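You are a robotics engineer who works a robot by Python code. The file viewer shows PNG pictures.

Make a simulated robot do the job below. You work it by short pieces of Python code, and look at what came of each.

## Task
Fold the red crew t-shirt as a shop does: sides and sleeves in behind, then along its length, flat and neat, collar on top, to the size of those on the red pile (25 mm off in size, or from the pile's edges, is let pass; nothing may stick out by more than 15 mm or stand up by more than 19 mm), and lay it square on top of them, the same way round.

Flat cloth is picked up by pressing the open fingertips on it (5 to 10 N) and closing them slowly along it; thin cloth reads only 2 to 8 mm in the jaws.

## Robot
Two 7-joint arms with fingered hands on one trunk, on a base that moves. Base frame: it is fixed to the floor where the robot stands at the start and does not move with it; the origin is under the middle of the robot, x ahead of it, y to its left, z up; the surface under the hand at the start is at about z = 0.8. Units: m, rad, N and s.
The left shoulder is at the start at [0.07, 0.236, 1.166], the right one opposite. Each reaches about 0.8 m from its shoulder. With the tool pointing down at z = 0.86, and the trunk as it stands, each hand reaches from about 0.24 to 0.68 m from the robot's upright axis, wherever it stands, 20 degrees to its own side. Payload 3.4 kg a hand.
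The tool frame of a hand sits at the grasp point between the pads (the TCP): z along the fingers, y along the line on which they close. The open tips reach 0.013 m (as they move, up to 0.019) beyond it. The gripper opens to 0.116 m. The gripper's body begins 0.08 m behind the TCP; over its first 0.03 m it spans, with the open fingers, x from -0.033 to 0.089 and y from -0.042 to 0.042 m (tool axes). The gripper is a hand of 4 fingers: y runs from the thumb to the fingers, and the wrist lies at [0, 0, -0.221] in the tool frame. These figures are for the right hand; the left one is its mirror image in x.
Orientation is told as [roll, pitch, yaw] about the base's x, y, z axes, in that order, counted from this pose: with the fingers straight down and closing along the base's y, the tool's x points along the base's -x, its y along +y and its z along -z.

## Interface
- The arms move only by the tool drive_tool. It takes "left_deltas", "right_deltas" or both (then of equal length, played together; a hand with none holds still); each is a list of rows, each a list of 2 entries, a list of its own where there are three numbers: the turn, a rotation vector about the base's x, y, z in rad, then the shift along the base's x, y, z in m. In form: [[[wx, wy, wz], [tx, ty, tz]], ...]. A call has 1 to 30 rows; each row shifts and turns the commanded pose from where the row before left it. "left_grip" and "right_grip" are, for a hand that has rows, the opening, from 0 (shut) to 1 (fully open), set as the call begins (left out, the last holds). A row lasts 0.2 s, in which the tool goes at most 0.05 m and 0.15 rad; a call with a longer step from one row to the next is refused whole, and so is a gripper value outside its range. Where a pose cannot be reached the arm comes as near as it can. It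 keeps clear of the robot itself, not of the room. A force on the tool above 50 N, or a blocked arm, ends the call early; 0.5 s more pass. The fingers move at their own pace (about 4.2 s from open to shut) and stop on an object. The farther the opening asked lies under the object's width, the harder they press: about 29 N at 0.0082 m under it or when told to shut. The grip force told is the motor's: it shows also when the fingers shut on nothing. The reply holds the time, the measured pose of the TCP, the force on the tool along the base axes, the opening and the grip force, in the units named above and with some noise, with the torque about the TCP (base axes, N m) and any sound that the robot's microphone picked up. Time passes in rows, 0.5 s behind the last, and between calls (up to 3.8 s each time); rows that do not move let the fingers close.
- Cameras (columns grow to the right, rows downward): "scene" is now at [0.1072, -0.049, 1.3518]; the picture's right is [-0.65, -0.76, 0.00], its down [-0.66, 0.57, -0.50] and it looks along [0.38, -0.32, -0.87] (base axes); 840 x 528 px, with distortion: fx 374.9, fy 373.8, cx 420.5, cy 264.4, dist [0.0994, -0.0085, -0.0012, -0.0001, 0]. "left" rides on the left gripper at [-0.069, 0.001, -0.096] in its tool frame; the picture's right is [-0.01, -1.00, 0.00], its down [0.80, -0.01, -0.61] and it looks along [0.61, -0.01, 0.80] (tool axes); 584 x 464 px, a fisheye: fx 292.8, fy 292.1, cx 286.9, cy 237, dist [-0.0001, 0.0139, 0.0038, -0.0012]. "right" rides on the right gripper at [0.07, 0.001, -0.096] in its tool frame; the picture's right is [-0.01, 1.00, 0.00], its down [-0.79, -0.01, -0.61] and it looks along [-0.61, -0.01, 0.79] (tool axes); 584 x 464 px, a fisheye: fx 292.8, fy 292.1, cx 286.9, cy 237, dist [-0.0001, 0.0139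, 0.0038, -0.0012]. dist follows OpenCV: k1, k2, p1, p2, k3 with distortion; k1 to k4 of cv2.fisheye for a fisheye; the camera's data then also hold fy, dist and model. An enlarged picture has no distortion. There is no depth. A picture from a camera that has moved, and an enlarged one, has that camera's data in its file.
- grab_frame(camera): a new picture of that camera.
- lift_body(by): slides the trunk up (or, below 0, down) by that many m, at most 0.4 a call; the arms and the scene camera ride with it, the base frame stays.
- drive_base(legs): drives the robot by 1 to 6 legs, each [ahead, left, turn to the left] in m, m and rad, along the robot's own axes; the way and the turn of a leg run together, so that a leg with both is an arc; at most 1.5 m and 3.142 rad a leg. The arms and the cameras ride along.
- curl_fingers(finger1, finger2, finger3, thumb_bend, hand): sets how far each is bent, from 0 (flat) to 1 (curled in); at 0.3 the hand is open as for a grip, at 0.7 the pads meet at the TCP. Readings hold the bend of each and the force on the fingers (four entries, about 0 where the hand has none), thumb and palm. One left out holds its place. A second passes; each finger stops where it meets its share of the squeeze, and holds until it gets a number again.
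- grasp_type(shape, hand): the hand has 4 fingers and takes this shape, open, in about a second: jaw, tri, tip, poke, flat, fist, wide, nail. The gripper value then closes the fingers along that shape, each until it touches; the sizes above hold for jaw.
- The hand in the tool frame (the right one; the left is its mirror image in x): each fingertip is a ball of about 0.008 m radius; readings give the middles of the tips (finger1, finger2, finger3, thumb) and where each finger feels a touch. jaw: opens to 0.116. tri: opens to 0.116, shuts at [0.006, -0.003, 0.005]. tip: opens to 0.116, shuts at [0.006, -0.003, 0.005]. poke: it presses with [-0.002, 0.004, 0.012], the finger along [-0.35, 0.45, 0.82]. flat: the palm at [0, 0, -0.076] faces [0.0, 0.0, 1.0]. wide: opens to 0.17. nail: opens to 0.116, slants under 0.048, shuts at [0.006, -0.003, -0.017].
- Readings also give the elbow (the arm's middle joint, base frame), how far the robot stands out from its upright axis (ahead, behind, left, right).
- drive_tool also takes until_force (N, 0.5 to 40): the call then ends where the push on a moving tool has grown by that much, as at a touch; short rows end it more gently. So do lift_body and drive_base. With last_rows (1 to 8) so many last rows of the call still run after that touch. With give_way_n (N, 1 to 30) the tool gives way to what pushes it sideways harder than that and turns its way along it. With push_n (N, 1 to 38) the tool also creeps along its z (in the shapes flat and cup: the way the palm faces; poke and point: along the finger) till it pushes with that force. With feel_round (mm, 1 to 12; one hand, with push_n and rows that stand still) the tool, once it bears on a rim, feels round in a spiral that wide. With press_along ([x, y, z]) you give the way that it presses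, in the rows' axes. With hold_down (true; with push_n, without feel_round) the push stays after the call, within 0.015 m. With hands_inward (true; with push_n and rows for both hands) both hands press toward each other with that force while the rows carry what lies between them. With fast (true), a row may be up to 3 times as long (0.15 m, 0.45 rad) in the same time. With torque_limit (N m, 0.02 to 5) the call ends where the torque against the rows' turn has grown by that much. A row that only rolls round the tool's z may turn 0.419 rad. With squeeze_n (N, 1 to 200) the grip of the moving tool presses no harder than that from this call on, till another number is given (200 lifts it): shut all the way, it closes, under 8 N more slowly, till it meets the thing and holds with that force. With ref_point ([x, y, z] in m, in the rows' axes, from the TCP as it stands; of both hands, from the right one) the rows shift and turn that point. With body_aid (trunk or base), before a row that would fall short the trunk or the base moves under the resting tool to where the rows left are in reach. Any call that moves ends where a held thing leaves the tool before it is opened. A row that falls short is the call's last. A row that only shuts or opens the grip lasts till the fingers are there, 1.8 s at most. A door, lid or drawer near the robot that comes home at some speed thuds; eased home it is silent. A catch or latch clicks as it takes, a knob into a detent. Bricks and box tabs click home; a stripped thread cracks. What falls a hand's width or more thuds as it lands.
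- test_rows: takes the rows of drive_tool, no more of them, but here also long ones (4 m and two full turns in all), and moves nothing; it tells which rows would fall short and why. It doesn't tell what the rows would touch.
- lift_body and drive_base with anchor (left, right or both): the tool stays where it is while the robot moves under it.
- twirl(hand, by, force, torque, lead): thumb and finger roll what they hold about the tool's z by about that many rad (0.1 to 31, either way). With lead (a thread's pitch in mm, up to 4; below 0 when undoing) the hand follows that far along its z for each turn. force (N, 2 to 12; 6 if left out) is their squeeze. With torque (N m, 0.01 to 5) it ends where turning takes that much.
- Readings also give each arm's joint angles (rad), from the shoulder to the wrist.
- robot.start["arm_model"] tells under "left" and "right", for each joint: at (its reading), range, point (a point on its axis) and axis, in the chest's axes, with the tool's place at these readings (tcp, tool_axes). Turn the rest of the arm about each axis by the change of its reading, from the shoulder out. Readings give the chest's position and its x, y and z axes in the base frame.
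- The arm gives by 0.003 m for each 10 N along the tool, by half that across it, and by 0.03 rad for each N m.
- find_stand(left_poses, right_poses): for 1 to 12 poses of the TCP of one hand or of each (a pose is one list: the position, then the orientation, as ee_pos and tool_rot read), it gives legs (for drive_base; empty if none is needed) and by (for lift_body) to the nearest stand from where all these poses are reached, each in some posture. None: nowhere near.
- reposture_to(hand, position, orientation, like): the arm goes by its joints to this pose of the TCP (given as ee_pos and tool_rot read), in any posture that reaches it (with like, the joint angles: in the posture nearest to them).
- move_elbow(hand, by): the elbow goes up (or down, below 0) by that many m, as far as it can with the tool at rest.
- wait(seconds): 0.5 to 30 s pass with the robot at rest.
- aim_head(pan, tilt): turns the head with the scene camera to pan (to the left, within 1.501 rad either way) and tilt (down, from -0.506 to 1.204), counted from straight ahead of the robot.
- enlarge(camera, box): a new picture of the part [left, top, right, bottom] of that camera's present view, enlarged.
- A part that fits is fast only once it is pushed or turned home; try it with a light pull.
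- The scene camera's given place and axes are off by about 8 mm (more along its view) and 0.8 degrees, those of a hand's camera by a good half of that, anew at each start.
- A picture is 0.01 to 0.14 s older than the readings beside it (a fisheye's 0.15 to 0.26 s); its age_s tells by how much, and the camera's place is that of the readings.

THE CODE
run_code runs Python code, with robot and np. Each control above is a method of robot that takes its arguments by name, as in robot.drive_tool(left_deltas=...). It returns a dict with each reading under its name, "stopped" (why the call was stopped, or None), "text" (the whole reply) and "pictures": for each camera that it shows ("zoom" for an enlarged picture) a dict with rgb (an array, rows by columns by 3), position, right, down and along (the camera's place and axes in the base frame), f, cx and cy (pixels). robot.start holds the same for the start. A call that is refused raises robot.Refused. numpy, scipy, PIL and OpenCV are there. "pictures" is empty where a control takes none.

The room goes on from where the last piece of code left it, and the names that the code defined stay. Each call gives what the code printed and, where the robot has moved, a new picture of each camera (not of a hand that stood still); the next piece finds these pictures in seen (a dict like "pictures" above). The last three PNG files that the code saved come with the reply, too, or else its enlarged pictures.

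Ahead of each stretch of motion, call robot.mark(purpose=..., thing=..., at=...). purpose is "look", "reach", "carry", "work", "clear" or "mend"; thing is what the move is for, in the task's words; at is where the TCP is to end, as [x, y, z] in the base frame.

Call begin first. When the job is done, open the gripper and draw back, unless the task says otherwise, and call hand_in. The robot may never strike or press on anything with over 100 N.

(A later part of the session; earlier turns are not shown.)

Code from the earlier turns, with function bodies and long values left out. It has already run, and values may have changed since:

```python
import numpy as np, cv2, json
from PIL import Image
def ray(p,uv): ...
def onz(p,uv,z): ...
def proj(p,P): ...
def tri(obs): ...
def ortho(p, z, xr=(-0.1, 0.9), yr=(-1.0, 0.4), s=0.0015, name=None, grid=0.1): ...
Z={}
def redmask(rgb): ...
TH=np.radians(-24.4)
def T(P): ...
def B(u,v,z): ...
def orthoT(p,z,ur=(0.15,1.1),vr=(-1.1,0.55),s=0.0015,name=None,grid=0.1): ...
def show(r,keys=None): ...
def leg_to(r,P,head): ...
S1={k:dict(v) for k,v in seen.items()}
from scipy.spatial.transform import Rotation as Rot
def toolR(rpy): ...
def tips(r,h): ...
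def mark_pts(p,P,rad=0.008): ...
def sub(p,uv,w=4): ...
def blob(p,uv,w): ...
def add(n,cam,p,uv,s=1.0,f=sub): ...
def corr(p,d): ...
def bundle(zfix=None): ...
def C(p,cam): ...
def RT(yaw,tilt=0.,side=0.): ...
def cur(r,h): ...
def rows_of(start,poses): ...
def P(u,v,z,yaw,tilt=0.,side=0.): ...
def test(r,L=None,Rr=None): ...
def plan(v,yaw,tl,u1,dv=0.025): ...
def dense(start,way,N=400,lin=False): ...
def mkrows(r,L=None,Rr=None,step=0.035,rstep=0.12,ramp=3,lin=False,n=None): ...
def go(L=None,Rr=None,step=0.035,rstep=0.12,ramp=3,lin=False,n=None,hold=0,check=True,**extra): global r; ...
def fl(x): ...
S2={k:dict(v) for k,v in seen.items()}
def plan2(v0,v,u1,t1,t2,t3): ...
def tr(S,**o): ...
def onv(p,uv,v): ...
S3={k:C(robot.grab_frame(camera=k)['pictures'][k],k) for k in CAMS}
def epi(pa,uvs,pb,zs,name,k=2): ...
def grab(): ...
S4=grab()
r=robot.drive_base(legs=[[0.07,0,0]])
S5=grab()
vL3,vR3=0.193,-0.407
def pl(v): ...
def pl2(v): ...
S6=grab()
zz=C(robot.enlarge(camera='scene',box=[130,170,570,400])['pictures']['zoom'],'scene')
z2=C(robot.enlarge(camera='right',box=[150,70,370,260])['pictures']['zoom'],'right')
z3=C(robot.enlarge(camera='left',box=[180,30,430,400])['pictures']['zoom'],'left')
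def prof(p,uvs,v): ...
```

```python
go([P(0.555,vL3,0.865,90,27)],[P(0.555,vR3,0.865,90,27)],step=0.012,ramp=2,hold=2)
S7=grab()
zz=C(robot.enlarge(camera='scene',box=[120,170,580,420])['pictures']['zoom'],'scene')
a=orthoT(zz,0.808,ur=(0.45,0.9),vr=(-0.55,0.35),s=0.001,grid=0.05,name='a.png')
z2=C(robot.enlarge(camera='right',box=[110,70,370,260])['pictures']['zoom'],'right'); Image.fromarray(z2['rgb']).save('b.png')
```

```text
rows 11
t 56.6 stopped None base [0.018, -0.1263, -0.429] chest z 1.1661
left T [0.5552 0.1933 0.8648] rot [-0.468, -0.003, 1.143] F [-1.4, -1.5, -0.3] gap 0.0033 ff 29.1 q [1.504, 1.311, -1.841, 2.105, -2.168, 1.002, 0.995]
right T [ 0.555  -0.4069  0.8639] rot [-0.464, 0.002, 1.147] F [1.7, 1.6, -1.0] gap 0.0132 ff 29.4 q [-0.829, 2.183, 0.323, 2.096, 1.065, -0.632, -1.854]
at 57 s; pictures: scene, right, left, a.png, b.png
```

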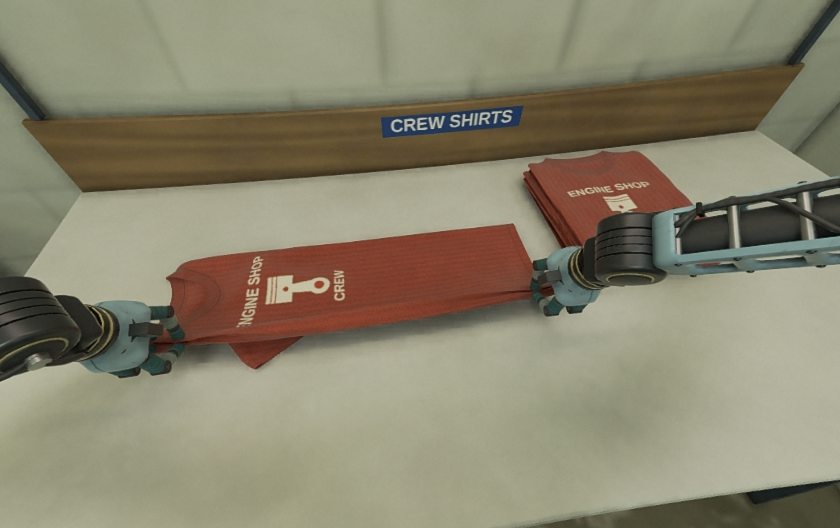

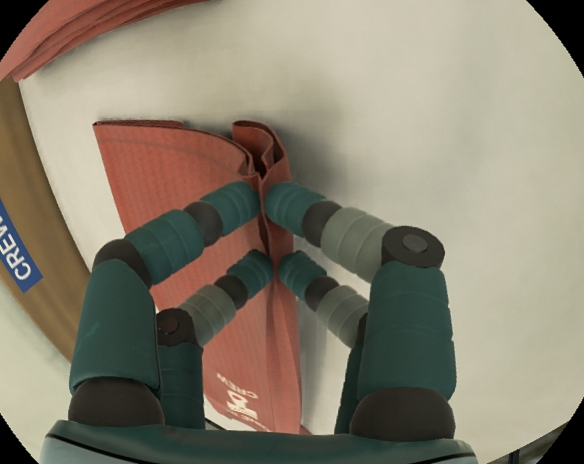

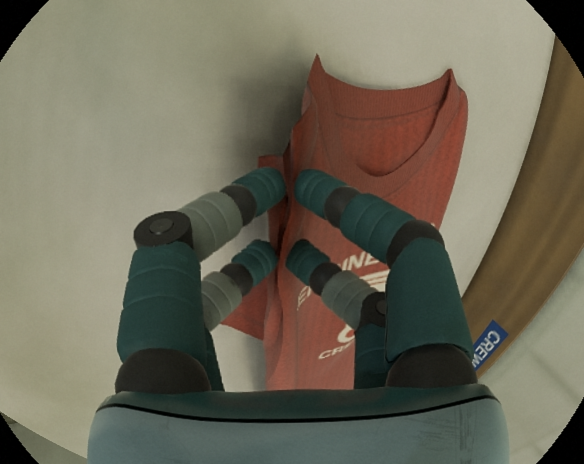

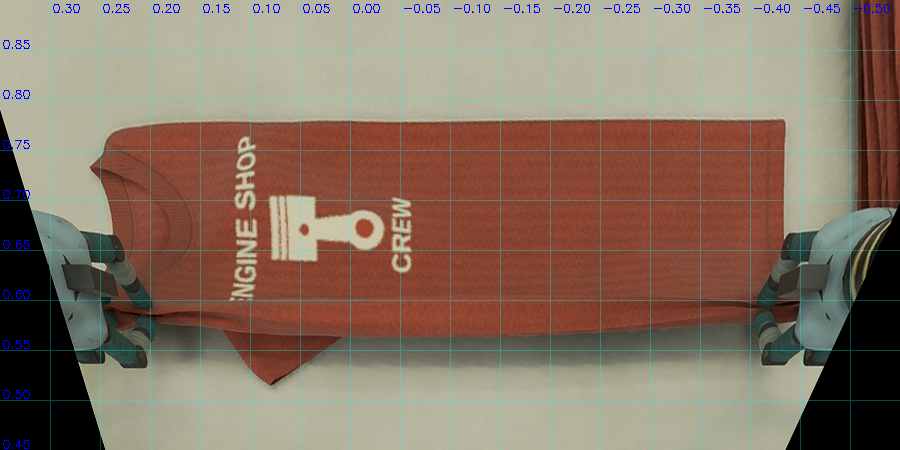

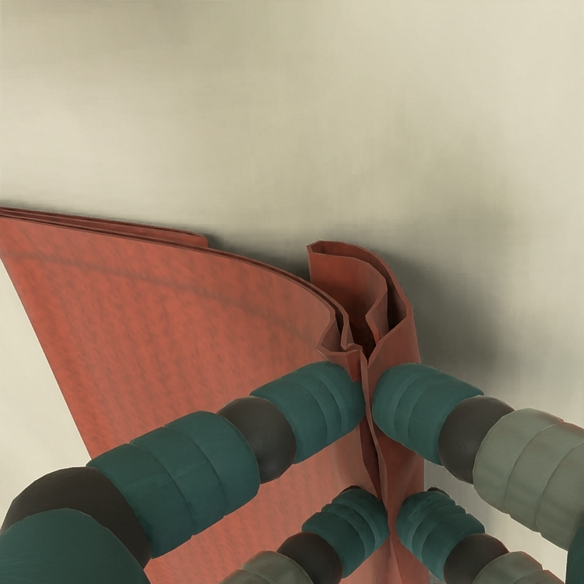

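```python
print('edge',T(onz(z2,[(207,240)],0.804)),T(onz(S7['right'],[(95,125)],0.812)))
robot.mark(purpose='mend',thing='red crew t-shirt, far fold too near the middle',at=fl(B(0.755,vL3,1.085)))
def pl(v): return [P(0.635,v,0.93,90,32),P(0.715,v,1.015,90,37),P(0.757,v,1.086,90,40)]
go(pl(vL3),pl(vR3),step=0.022,ramp=3,hold=2)
S8=grab()
zz=C(robot.enlarge(camera='scene',box=[100,90,580,420])['pictures']['zoom'],'scene')
Image.fromarray(zz['rgb']).save('b.png')
a=orthoT(zz,0.803,ur=(0.45,0.9),vr=(-0.55,0.35),s=0.001,grid=0.05,name='a.png')
```

```text
edge [[ 0.6578 -0.4318  0.804 ]] [[ 0.771  -0.4321  0.812 ]]
rows 19
t 61.2 stopped None base [0.018, -0.1263, -0.429] chest z 1.1669
left T [0.7572 0.1934 1.0856] rot [-0.695, 0.0, 1.14] F [-2.6, -1.3, -0.6] gap 0.0033 ff 28.9 q [1.801, 0.852, -1.63, 1.358, -1.803, 1.107, 0.567]
right T [ 0.7573 -0.4065  1.0866] rot [-0.696, 0.003, 1.145] F [1.3, 2.3, -1.5] gap 0.0132 ff 29.0 q [-0.857, 2.475, 0.716, 1.353, 1.824, -0.754, -2.574]
at 61 s; pictures: scene, right, left, b.png, a.png
```

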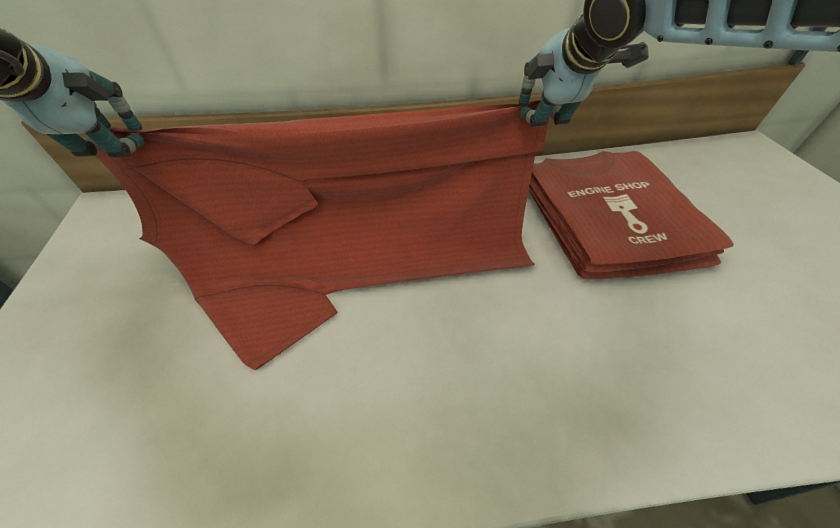

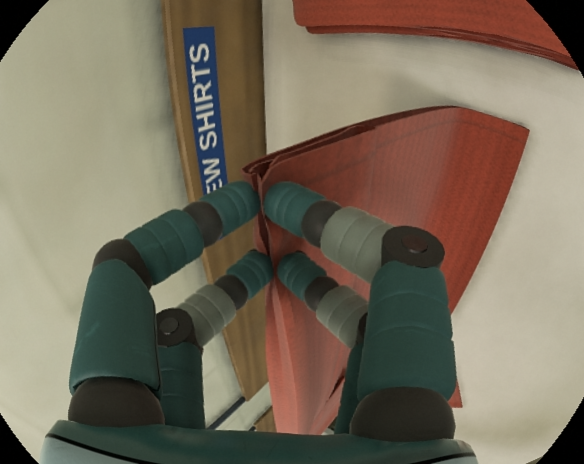

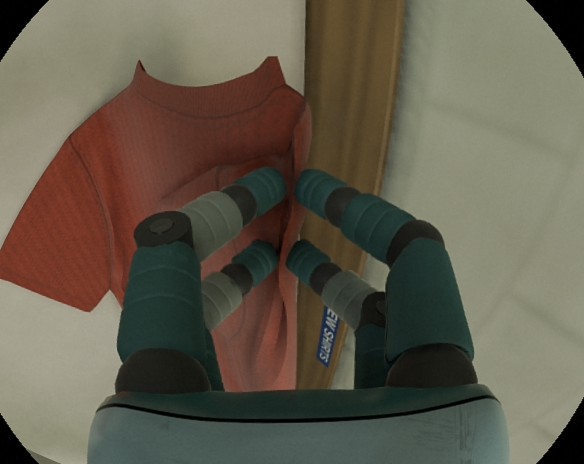

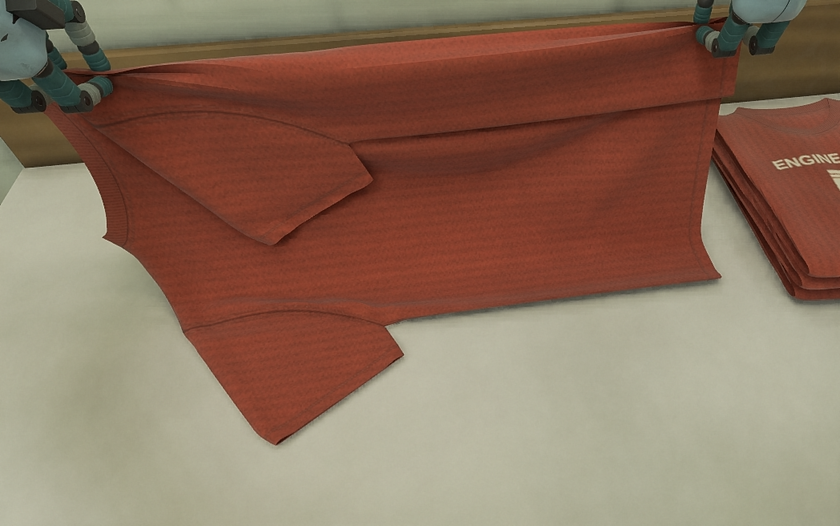

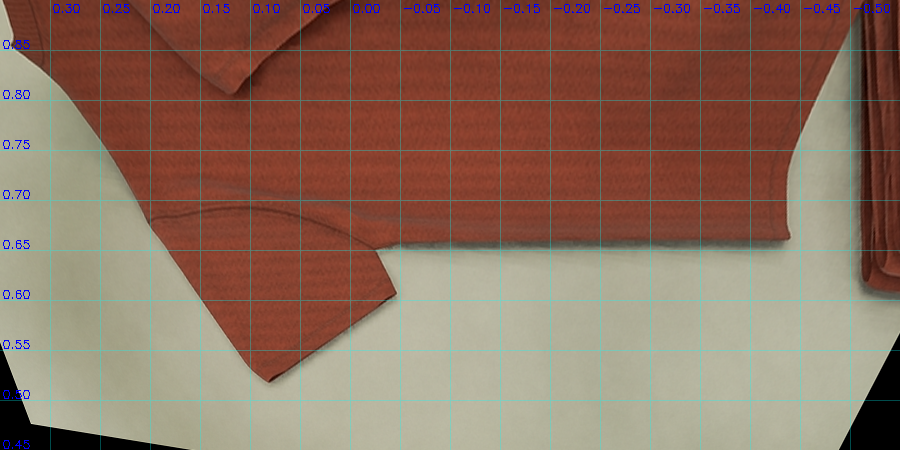

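```python
robot.mark(purpose='work',thing='red crew t-shirt, fold sides and sleeves in behind',at=fl(B(0.49,vL3,0.82)))
def pl(v): return [P(0.725,v,1.062,90,38),P(0.65,v,0.985,90,34),P(0.575,v,0.905,90,28)]
def pl2(v): return [P(0.5,v,0.85,90,25),P(0.46,v,0.815,90,25),P(0.43,v,0.86,90,25)]
t=test(r,pl(vL3)+pl2(vL3),pl(vR3)+pl2(vR3))
go(pl(vL3),pl(vR3),step=0.018,ramp=3,hold=2)
S9=grab()
zz=C(robot.enlarge(camera='scene',box=[120,170,580,420])['pictures']['zoom'],'scene')
a=orthoT(zz,0.811,ur=(0.42,0.87),vr=(-0.55,0.35),s=0.001,grid=0.05,name='a.png')
z2=C(robot.enlarge(camera='right',box=[110,70,370,260])['pictures']['zoom'],'right'); Image.fromarray(z2['rgb']).save('b.png')
```

```text
left hand would fall short: row 6 (row 6: joint 4 at its end (1 is at the shoulder); short by 0.004 m and 0.0 rad; the last pose is in reach with the trunk moved by 0.05 m; with body_aid the robot looks for a place from which the rows are in reach)
left fingertips at the last pose, as now bent (base frame): [[0.472, 0.018, 0.852], [0.454, -0.015, 0.851], [0.468, -0.021, 0.859], [0.486, 0.011, 0.86]]
right fingertips at the last pose, as now bent (base frame): [[0.21, -0.563, 0.858], [0.224, -0.528, 0.853], [0.238, -0.535, 0.858], [0.225, -0.569, 0.863]]
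rows 20
t 66.1 stopped None base [0.018, -0.1263, -0.429] chest z 1.1678
left T [0.574  0.1926 0.9055] rot [-0.496, 0.0, 1.148] F [-1.3, -1.1, 0.0] gap 0.0033 ff 29.0 q [1.59, 1.3, -1.812, 2.091, -2.086, 1.054, 0.951]
right T [ 0.5747 -0.4078  0.9046] rot [-0.497, 0.0, 1.145] F [1.9, 2.2, -0.3] gap 0.0132 ff 29.0 q [-0.726, 2.189, 0.328, 2.08, 1.199, -0.649, -1.96]
at 67 s; pictures: scene, right, left, a.png, b.png
```

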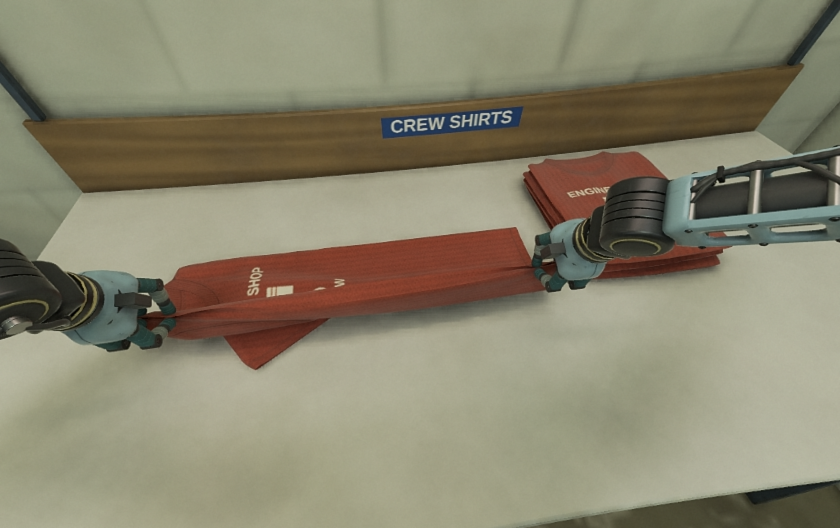

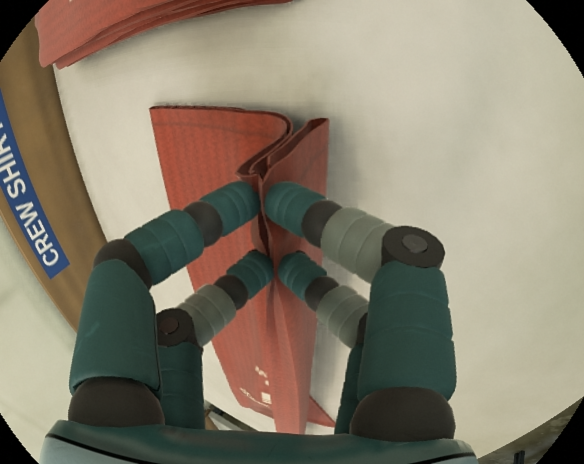

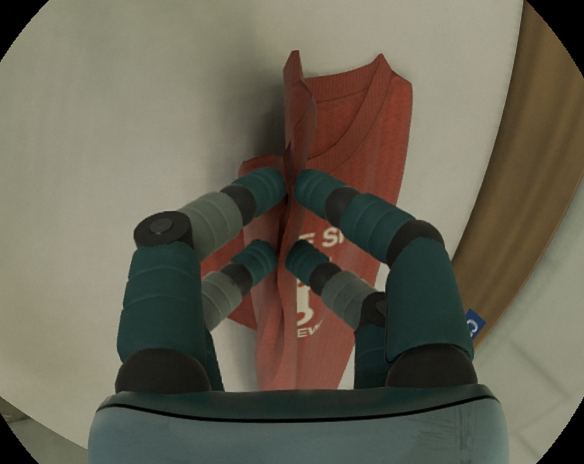

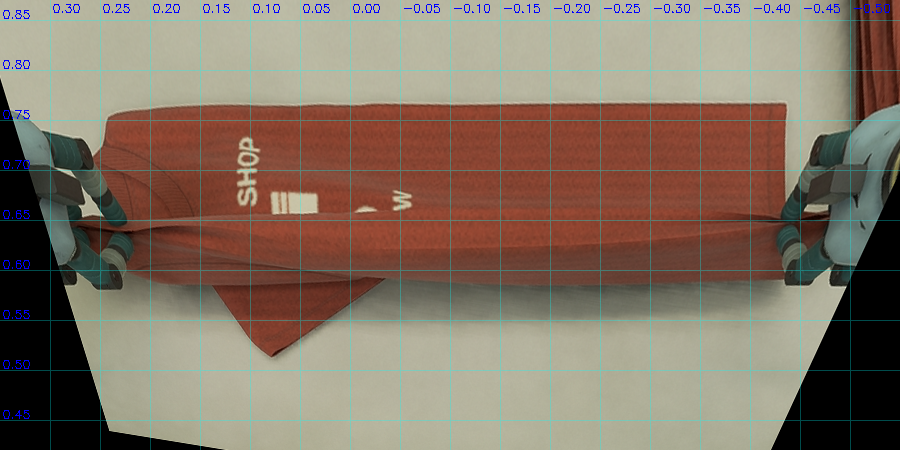

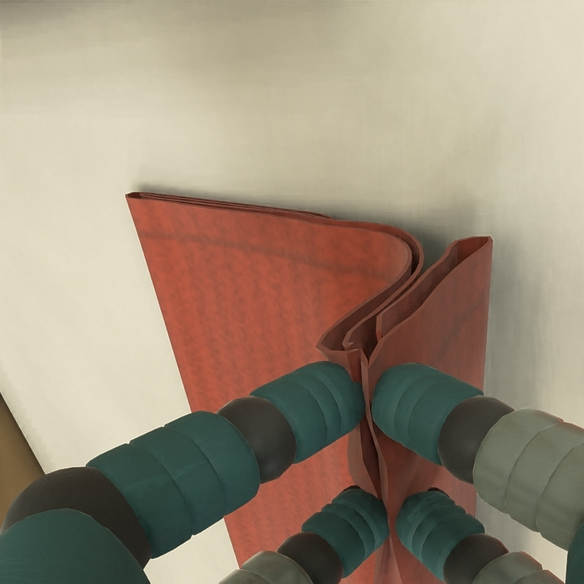

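```python
go([P(0.487,vL3,0.856,90,24)],[P(0.495,vR3,0.856,90,24)],step=0.012,ramp=2,hold=2)
S10=grab()
zz=C(robot.enlarge(camera='scene',box=[90,180,600,450])['pictures']['zoom'],'scene')
a=orthoT(zz,0.811,ur=(0.40,0.85),vr=(-0.55,0.35),s=0.001,grid=0.05,name='a.png')
z2=C(robot.enlarge(camera='right',box=[50,70,370,260])['pictures']['zoom'],'right'); Image.fromarray(z2['rgb']).save('b.png')
z3=C(robot.enlarge(camera='left',box=[180,30,540,400])['pictures']['zoom'],'left'); Image.fromarray(z3['rgb']).save('c.png')
```

```text
rows 13
t 73.3 stopped None base [0.018, -0.1263, -0.429] chest z 1.1672
left T [0.4875 0.1926 0.8556] rot [-0.415, -0.002, 1.143] F [-0.4, -0.6, -0.2] gap 0.0033 ff 29.6 q [1.466, 1.47, -1.873, 2.311, -2.234, 1.042, 1.038]
right T [ 0.4949 -0.4069  0.8562] rot [-0.414, -0.003, 1.145] F [1.5, 1.5, -1.2] gap 0.0132 ff 29.0 q [-0.698, 2.037, 0.182, 2.279, 0.97, -0.726, -1.841]
at 74 s; pictures: scene, right, left, a.png, b.png, c.png
```

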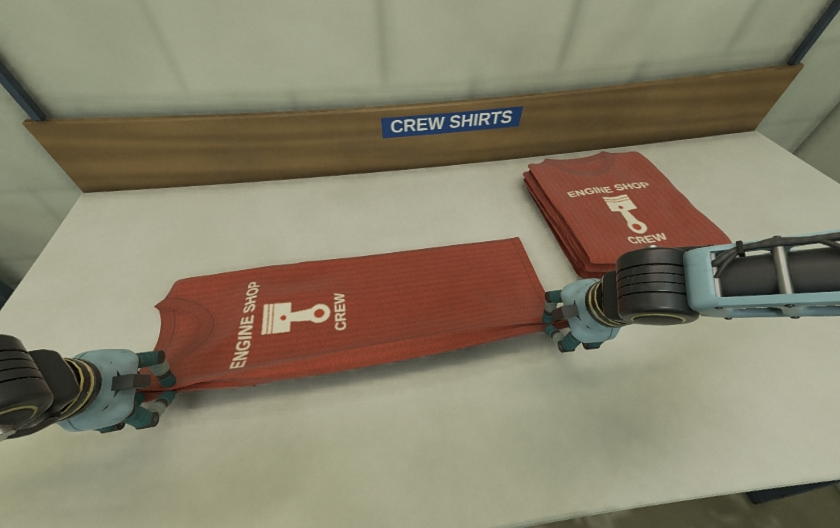

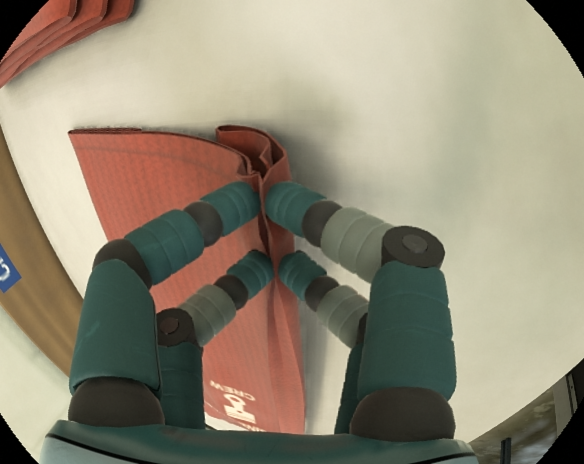

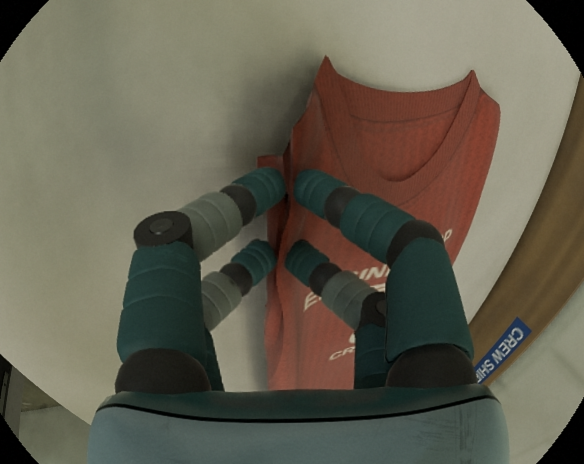

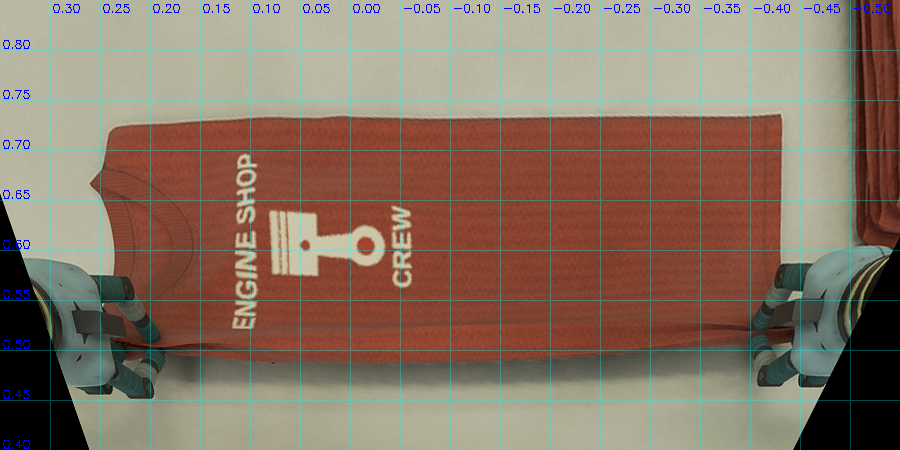

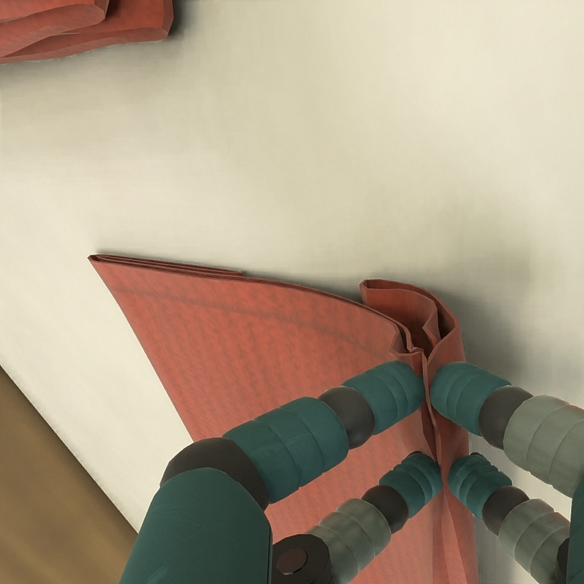

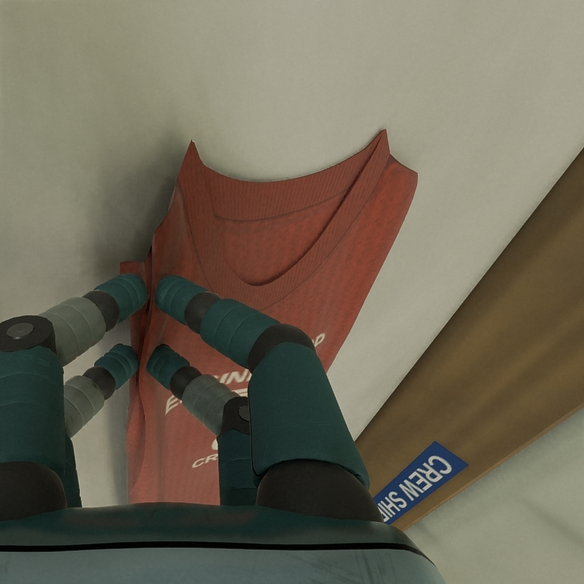

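```python
print('flap1 edge',T(onz(z2,[(362,285)],0.806)),'flap2 edge',T(onz(z2,[(243,273)],0.804)),'fold',T(onz(z2,[(89,258)],0.81)))
go([P(0.468,vL3,0.838,90,22),P(0.452,vL3-0.001,0.828,90,20)],[P(0.476,vR3,0.838,90,22),P(0.460,vR3+0.001,0.828,90,20)],step=0.009,ramp=2,hold=2)
def look(box=[60,190,620,480],z=0.811,ur=(0.36,0.81),vr=(-0.55,0.35),rb=[30,70,400,300],lb=[150,30,560,400]):
    global zz,z2,z3
    zz=C(robot.enlarge(camera='scene',box=box)['pictures']['zoom'],'scene')
    orthoT(zz,z,ur=ur,vr=vr,s=0.001,grid=0.05,name='a.png')
    if rb: z2=C(robot.enlarge(camera='right',box=rb)['pictures']['zoom'],'right'); Image.fromarray(z2['rgb']).save('b.png')
    if lb: z3=C(robot.enlarge(camera='left',box=lb)['pictures']['zoom'],'left'); Image.fromarray(z3['rgb']).save('c.png')
look(rb=[130,100,370,290],lb=[180,60,420,320])
```

```text
flap1 edge [[ 0.5538 -0.4342  0.806 ]] flap2 edge [[ 0.624  -0.4321  0.804 ]] fold [[ 0.7361 -0.4316  0.81  ]]
rows 10
t 77.6 stopped None base [0.018, -0.1263, -0.429] chest z 1.1672
left T [0.4522 0.192  0.8282] rot [-0.353, 0.0, 1.147] F [-0.8, -0.6, 0.3] gap 0.0036 ff 29.3 q [1.398, 1.499, -1.911, 2.351, -2.285, 1.03, 1.068]
right T [ 0.46   -0.4056  0.8274] rot [-0.346, 0.005, 1.145] F [1.4, 0.6, -0.4] gap 0.0132 ff 29.1 q [-0.764, 2.023, 0.152, 2.316, 0.901, -0.744, -1.791]
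at 78 s; pictures: scene, right, left, a.png, b.png, c.png
```

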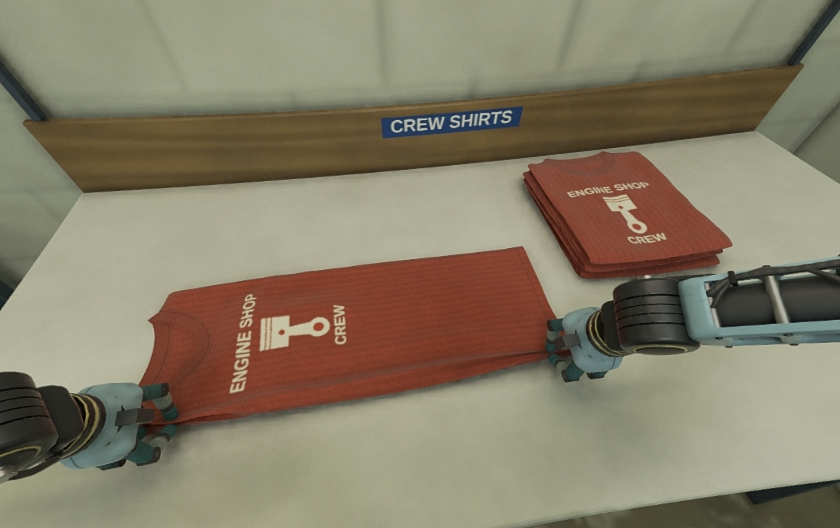

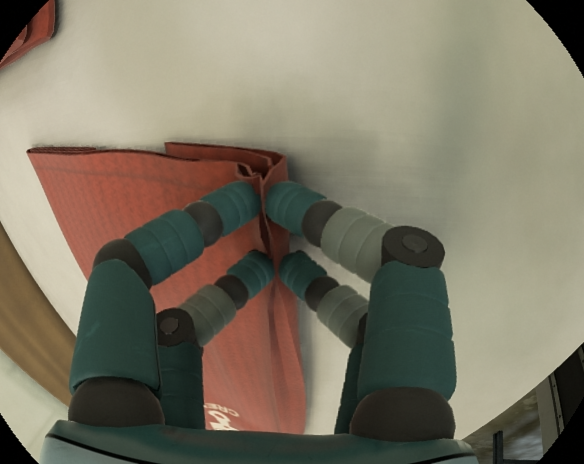

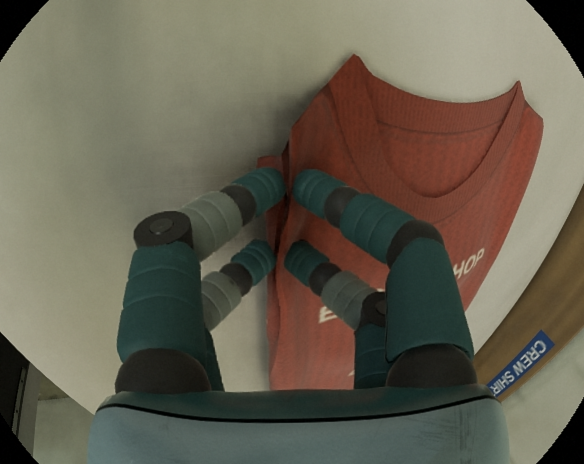

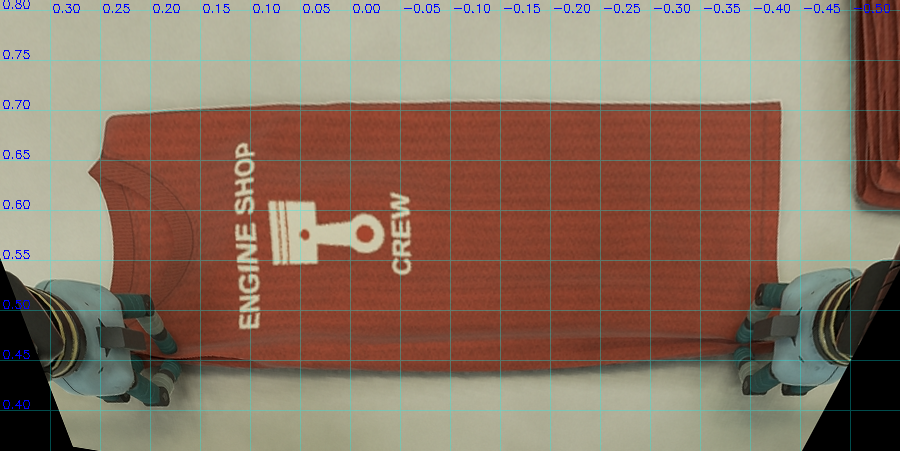

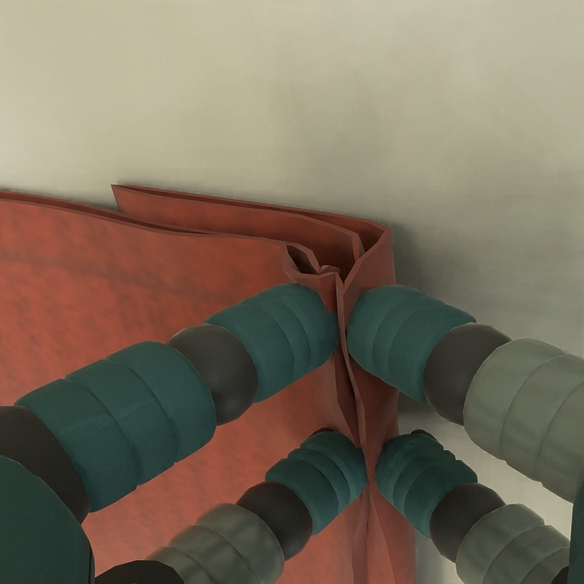

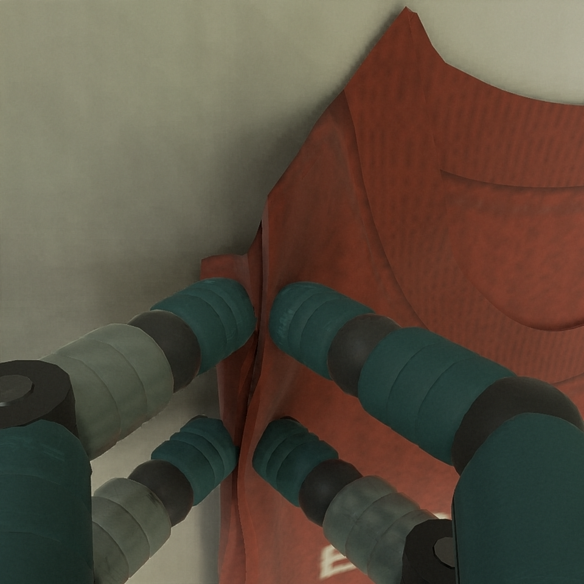

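```python
robot.mark(purpose='clear',thing='red crew t-shirt',at=fl(B(0.425,vL3,0.83)))
go([P(0.425,vL3,0.828,90,14)],[P(0.433,vR3,0.828,90,14)],n=8,ramp=0,hold=1,left_grip=0.35,right_grip=0.35)
look(rb=[110,100,400,310],lb=[160,60,420,320])
```

```text
rows 9
t 79.9 stopped None base [0.018, -0.1263, -0.429] chest z 1.1672
left T [0.4253 0.1931 0.8279] rot [-0.241, 0.0, 1.147] F [-0.5, 0.0, 0.2] gap 0.0419 ff 0.0 q [1.4, 1.524, -1.894, 2.374, -2.161, 1.103, 1.004]
right T [ 0.4325 -0.4072  0.8285] rot [-0.246, -0.005, 1.145] F [0.6, 0.5, -0.2] gap 0.0403 ff 0.0 q [-0.663, 2.044, 0.056, 2.347, 1.061, -0.737, -1.895]
at 80 s; pictures: scene, right, left, a.png, b.png, c.png
```

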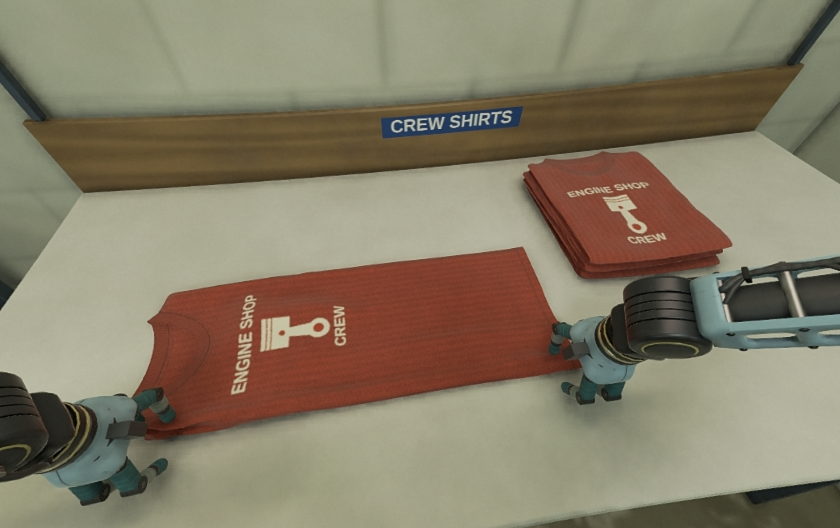

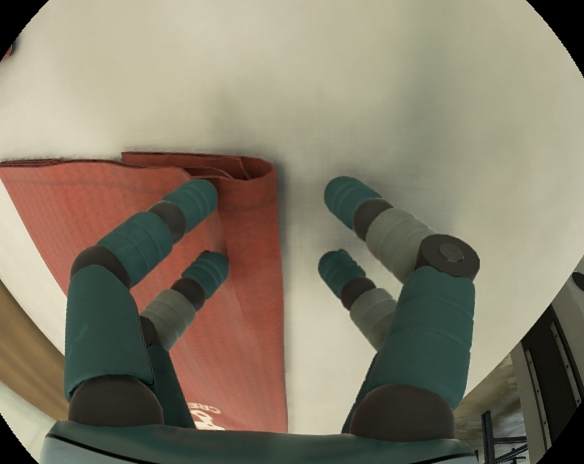

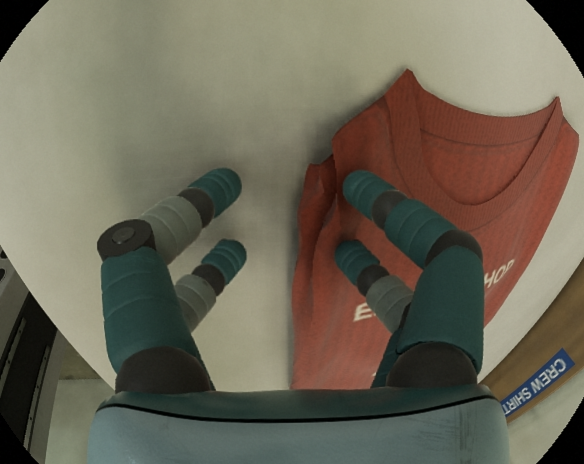

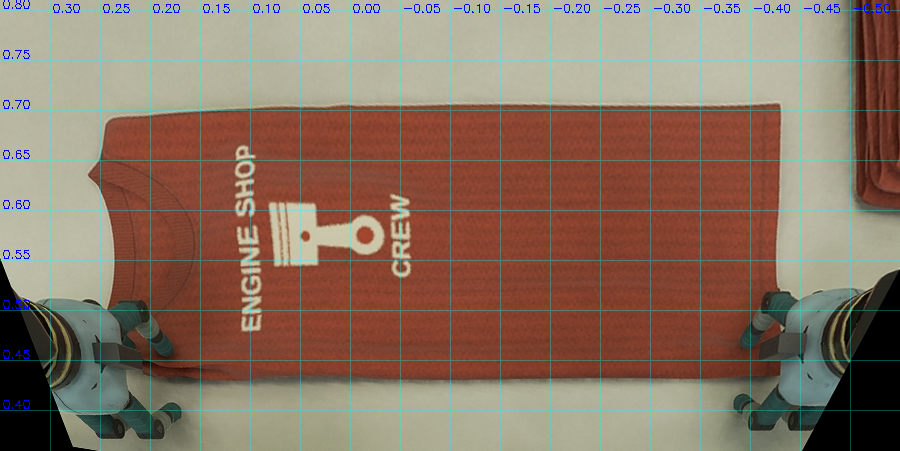

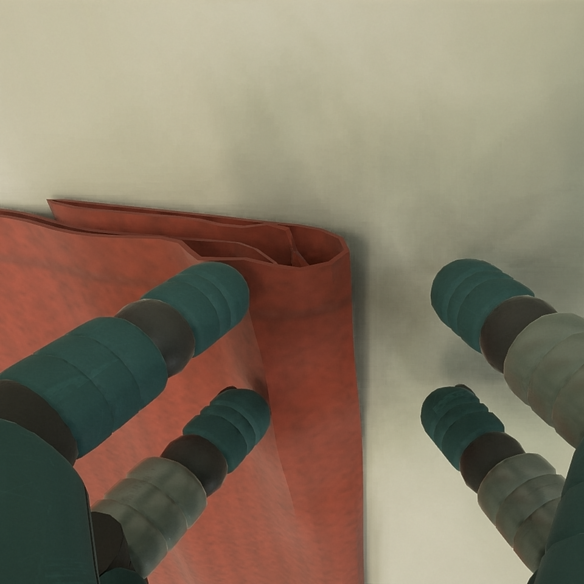

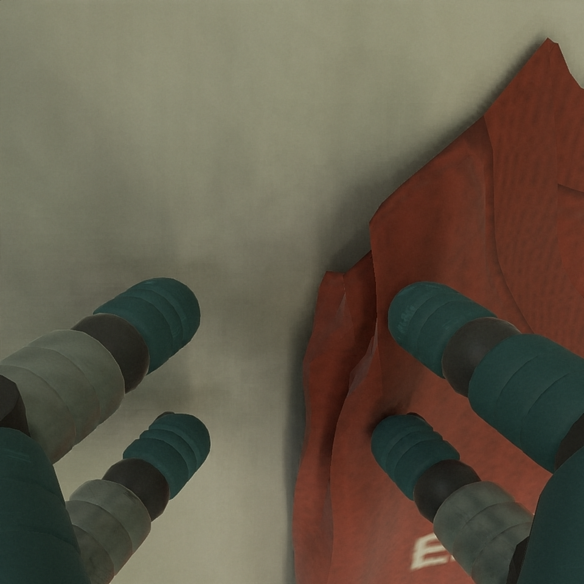

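```python
za=C(robot.enlarge(camera='scene',box=[120,360,270,470])['pictures']['zoom'],'scene')
zb=C(robot.enlarge(camera='left',box=[270,100,400,330])['pictures']['zoom'],'left')
print(T(tips(r,'left')))
```

```text
[[0.3996 0.2124 0.8163]
 [0.3984 0.1748 0.8177]
 [0.4546 0.1738 0.8311]
 [0.4539 0.2113 0.8292]]
at 80 s; pictures: 126_zoom.png, 127_zoom.png
```

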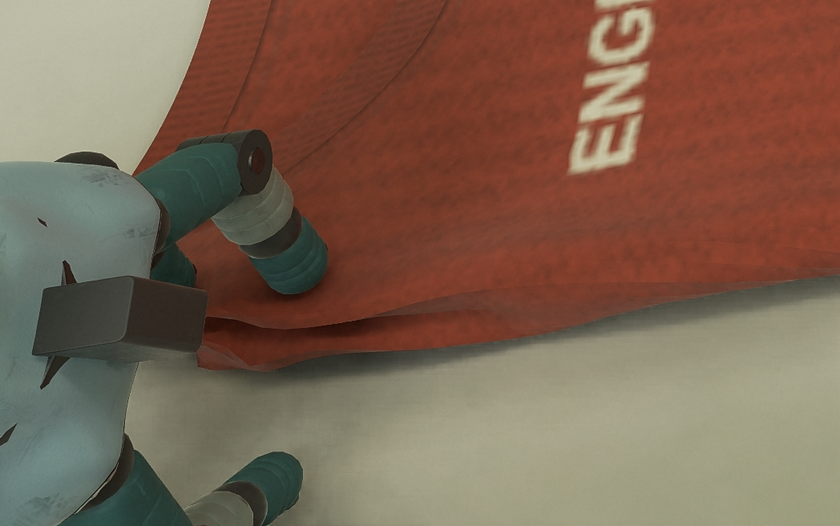

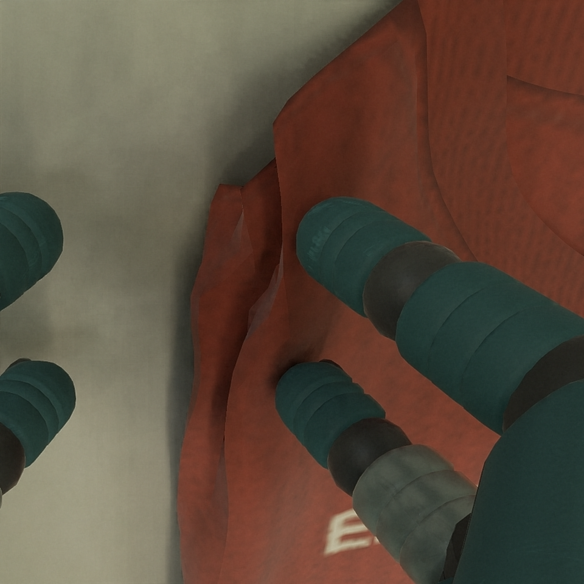

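```python
AM=robot.start['arm_model']
def fk(h,q,full=False):
    m=AM[h]; R=np.eye(3); t=np.zeros(3); pts_=[]; ax=[]
    for i in range(7):
        a=np.array(m['axis'][i]); a=a/np.linalg.norm(a); p=np.array(m['point'][i])
        pts_.append(R@p+t); ax.append(R@a)
        Ri=Rot.from_rotvec(a*(q[i]-m['at'][i])).as_matrix()
        t=t+R@(p-Ri@p); R=R@Ri
    pos=R@np.array(m['tcp'])+t; Rt=R@np.array(m['tool_axes']).T
    return (pos,Rt,np.array(pts_),np.array(ax)) if full else (pos,Rt)
ch=np.array(r['chest position']); CA=np.array(r['chest axes']).T
for h in('left','right'):
    p,Rt=fk(h,r[h+'_joint angles']); print(h,ch+CA@p-np.array(r[h+'_ee_pos']),Rot.from_matrix(CA@Rt@toolR(r[h+'_tool_rot']).T).magnitude(),Rot.from_matrix(CA.T@Rt@toolR(r[h+'_tool_rot']).T).magnitude())
print(r['chest axes'])
```

```text
left [-0.0013  0.002   0.0001] 0.00215879530749343 0.8573389114818258
right [-0.001   0.002   0.0013] 0.0026652054088471544 0.8571277347773759
[[0.9098, -0.415, -0.0017], [0.415, 0.9098, -0.0001], [0.0016, -0.0006, 1.0]]
at 80 s; pictures: none, as the robot has not moved
```

```python
pc,pb=C(Z['col'],'left'),C(Z['base'],'right')
print('foot FL',tri([(pc,(224,115)),(pb,(237,207))]))
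print('foot FR',onz(pb,(128,207),0.2),onz(pb,(128,207),0.25),onz(pb,(128,207),0.3))
for x in (-0.05,0.0,0.05):
    for uv in [(175,458),(383,458)]:
        d=ray(pc,uv)[0]; o=pc['position']; print(x,o+d*(x-o[0])/d[0])
a=cv2.resize(S3['left']['rgb'][150:464,0:200],None,fx=2.5,fy=2.5,interpolation=cv2.INTER_CUBIC); b=cv2.resize(S3['right']['rgb'][150:464,384:584],None,fx=2.5,fy=2.5,interpolation=cv2.INTER_CUBIC)
Image.fromarray(np.hstack([a,b])).save('a.png')
a=cv2.resize(S2['left']['rgb'][150:464,0:200],None,fx=2.5,fy=2.5,interpolation=cv2.INTER_CUBIC); b=cv2.resize(S2['right']['rgb'][150:464,384:584],None,fx=2.5,fy=2.5,interpolation=cv2.INTER_CUBIC)
Image.fromarray(np.hstack([a,b])).save('b.png')
```

```text
foot FL (array([-0.059 ,  0.103 ,  0.2599]), [0.002, 0.002])
foot FR [[-0.0782 -0.0824  0.2   ]] [[-0.0621 -0.1002  0.25  ]] [[-0.046  -0.1181  0.3   ]]
-0.05 [-0.05    0.1028  0.8971]
-0.05 [-0.05   -0.1066  0.8965]
0.0 [0.     0.0942 0.9206]
0.0 [ 0.     -0.0978  0.9201]
0.05 [0.05   0.0856 0.9441]
0.05 [ 0.05   -0.089   0.9437]
at 80 s; pictures: a.png, b.png
```

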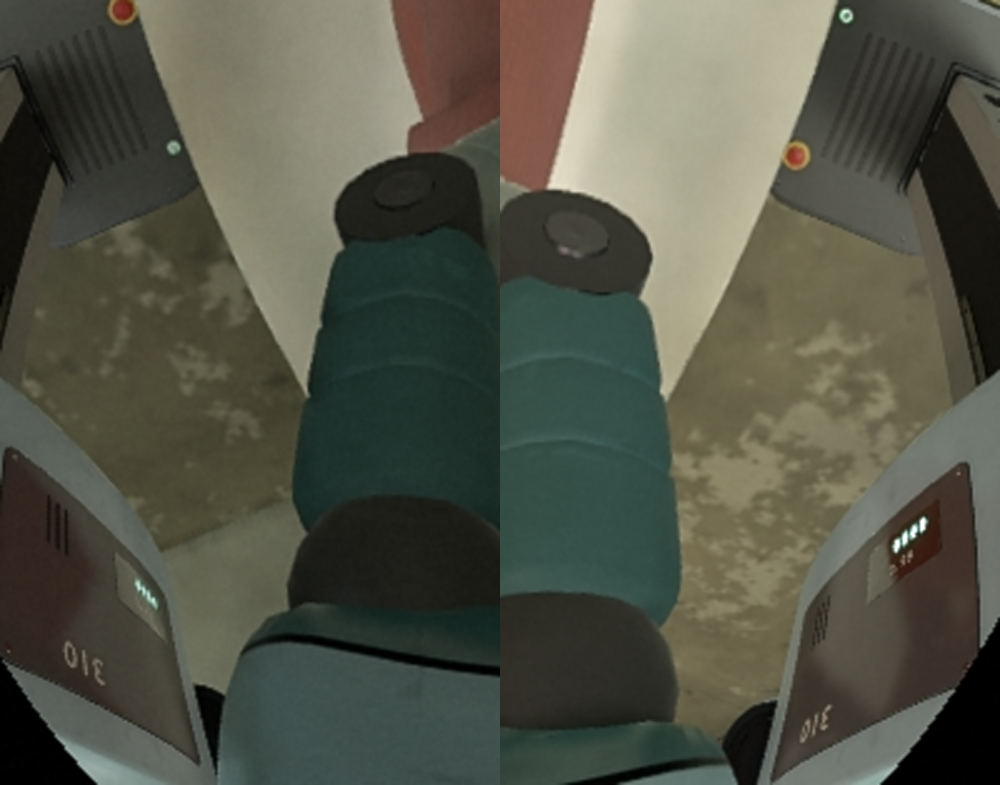

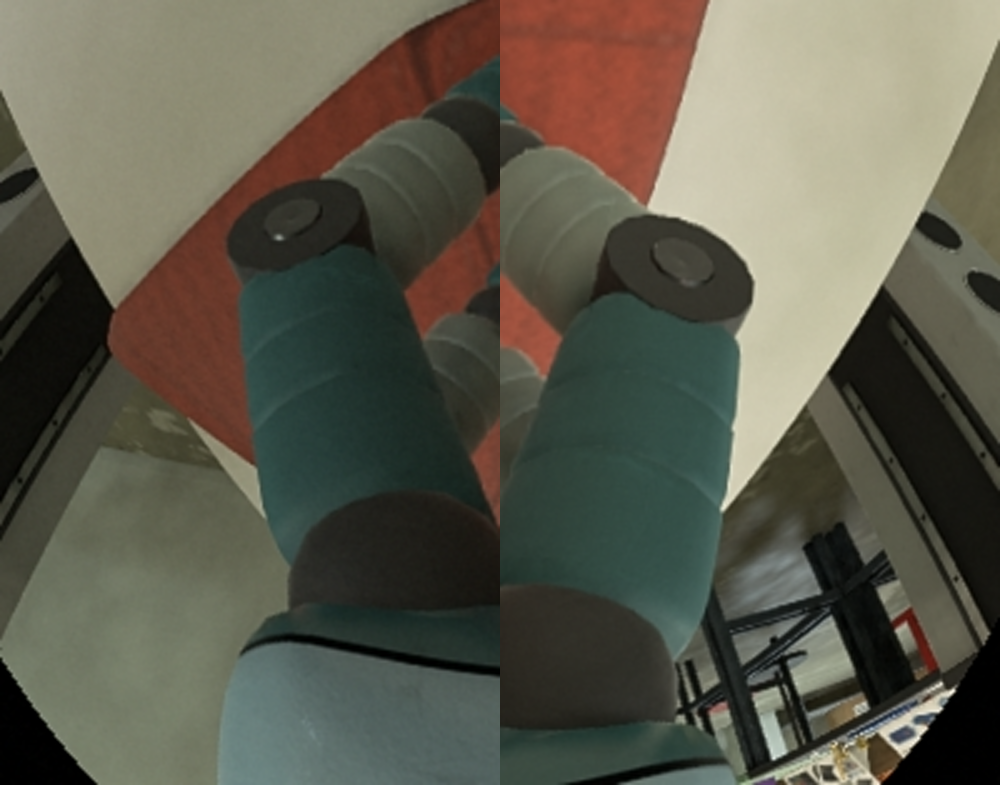

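```python
print('leg',T(onz(C(S1['scene'],'scene'),[(733,472)],0.0)))
LIM={h:np.array(AM[h]['range']) for h in AM}
def ik(h,pos,R,q0,it=60,null=0.15):
    q=np.array(q0,float); lo,hi=LIM[h].T; mid=(lo+hi)/2; rg=(hi-lo)/2
    for k in range(it):
        p,Rt,ps,ax=fk(h,q,True); e=np.r_[pos-p,0.3*Rot.from_matrix(R@Rt.T).as_rotvec()]
        J=np.vstack([np.cross(ax,p-ps).T,0.3*ax.T]); Ji=J.T@np.linalg.inv(J@J.T+1e-4*np.eye(6))
        x=(q-mid)/rg; dq=Ji@e+(np.eye(7)-Ji@J)@(-null*x**5)*(k<it-10)
        dq*=min(1,0.3/np.abs(dq).max()) if np.abs(dq).max()>0 else 1
        q=np.clip(q+dq,lo,hi)
        if np.linalg.norm(e)<1e-4 and k>8: break
    return q,np.linalg.norm(e)
Rz=Rot.from_euler('z',-TH).as_matrix()
def cp(x,y,z,yaw,tilt=0,cz=1.167): return np.array([x,y,z-cz]),Rz@RT(yaw,tilt)
def path(h,yaw0):
    s=1 if h=='left' else -1; W=[]
    for f,z,xc,tl in [(0,0.825,0.498,0),(0,0.95,0.498,0),(0.2,1.1,0.5,0),(0.5,1.22,0.5,10),(0.75,1.25,0.52,20),(1,1.25,0.55,30),(1,1.24,0.68,48),(1,1.21,0.78,60),(1,1.1,0.68,48),(1,0.97,0.55,35),(1,0.88,0.44,22)]:
        a=np.radians(-90*f); d=-s*0.098
        W.append(cp(xc+d*np.cos(a),0.02*(1-f)+d*np.sin(a),z,yaw0-90*f,tl))
    return W
rng=np.random.default_rng(0)
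for h in('left','right'):
    for yaw0 in (0,180):
        W=path(h,yaw0); sols=[]
        for k in range(14):
            q,e=ik(h,*W[0],r[h+'_joint angles'] if k==0 else rng.uniform(*LIM[h].T),it=80)
            if e<1e-3 and not any(np.abs(q-s_).max()<1.0 for s_ in sols): sols.append(q)
        for q in sols:
            qq=q.copy(); Q=[]; E=[]
            for w in W: qq,e=ik(h,*w,qq,it=40); Q.append(qq); E.append(e)
            Q=np.array(Q); m=np.minimum(Q-LIM[h][:,0],LIM[h][:,1]-Q).min(0)
            print(h,yaw0,'q0',np.round(q,2),'elbow',np.round(fk(h,q,True)[2][3],2),'err',round(max(E),3),'margin',np.round(m,2))
```

```text
leg [[ 0.3168 -1.1573  0.    ]]
left 0 q0 [ 1.44  0.35 -1.81  1.75 -1.74  1.32 -0.14] elbow [ 0.33  0.31 -0.04] err 0.0 margin [0.66 0.52 0.66 0.39 0.77 0.2  0.64]
left 180 q0 [ 1.23  0.38 -1.58  1.75 -1.91  1.5   2.95] elbow [ 0.32  0.31 -0.09] err 0.0 margin [0.64 0.52 0.69 0.39 0.76 0.22 0.  ]
left 180 q0 [ 0.86  0.31 -1.19  1.75  0.92 -1.78 -0.34] elbow [ 0.28  0.3  -0.17] err 0.0 margin [0.73 0.52 0.8  0.39 0.9  0.13 0.62]
left 180 q0 [ 2.12 -0.15 -2.56  1.75 -0.82  0.59  2.74] elbow [0.31 0.18 0.12] err 0.0 margin [0.56 0.43 0.16 0.39 0.76 0.31 0.09]
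at 80 s; pictures: none, as the robot has not moved
```

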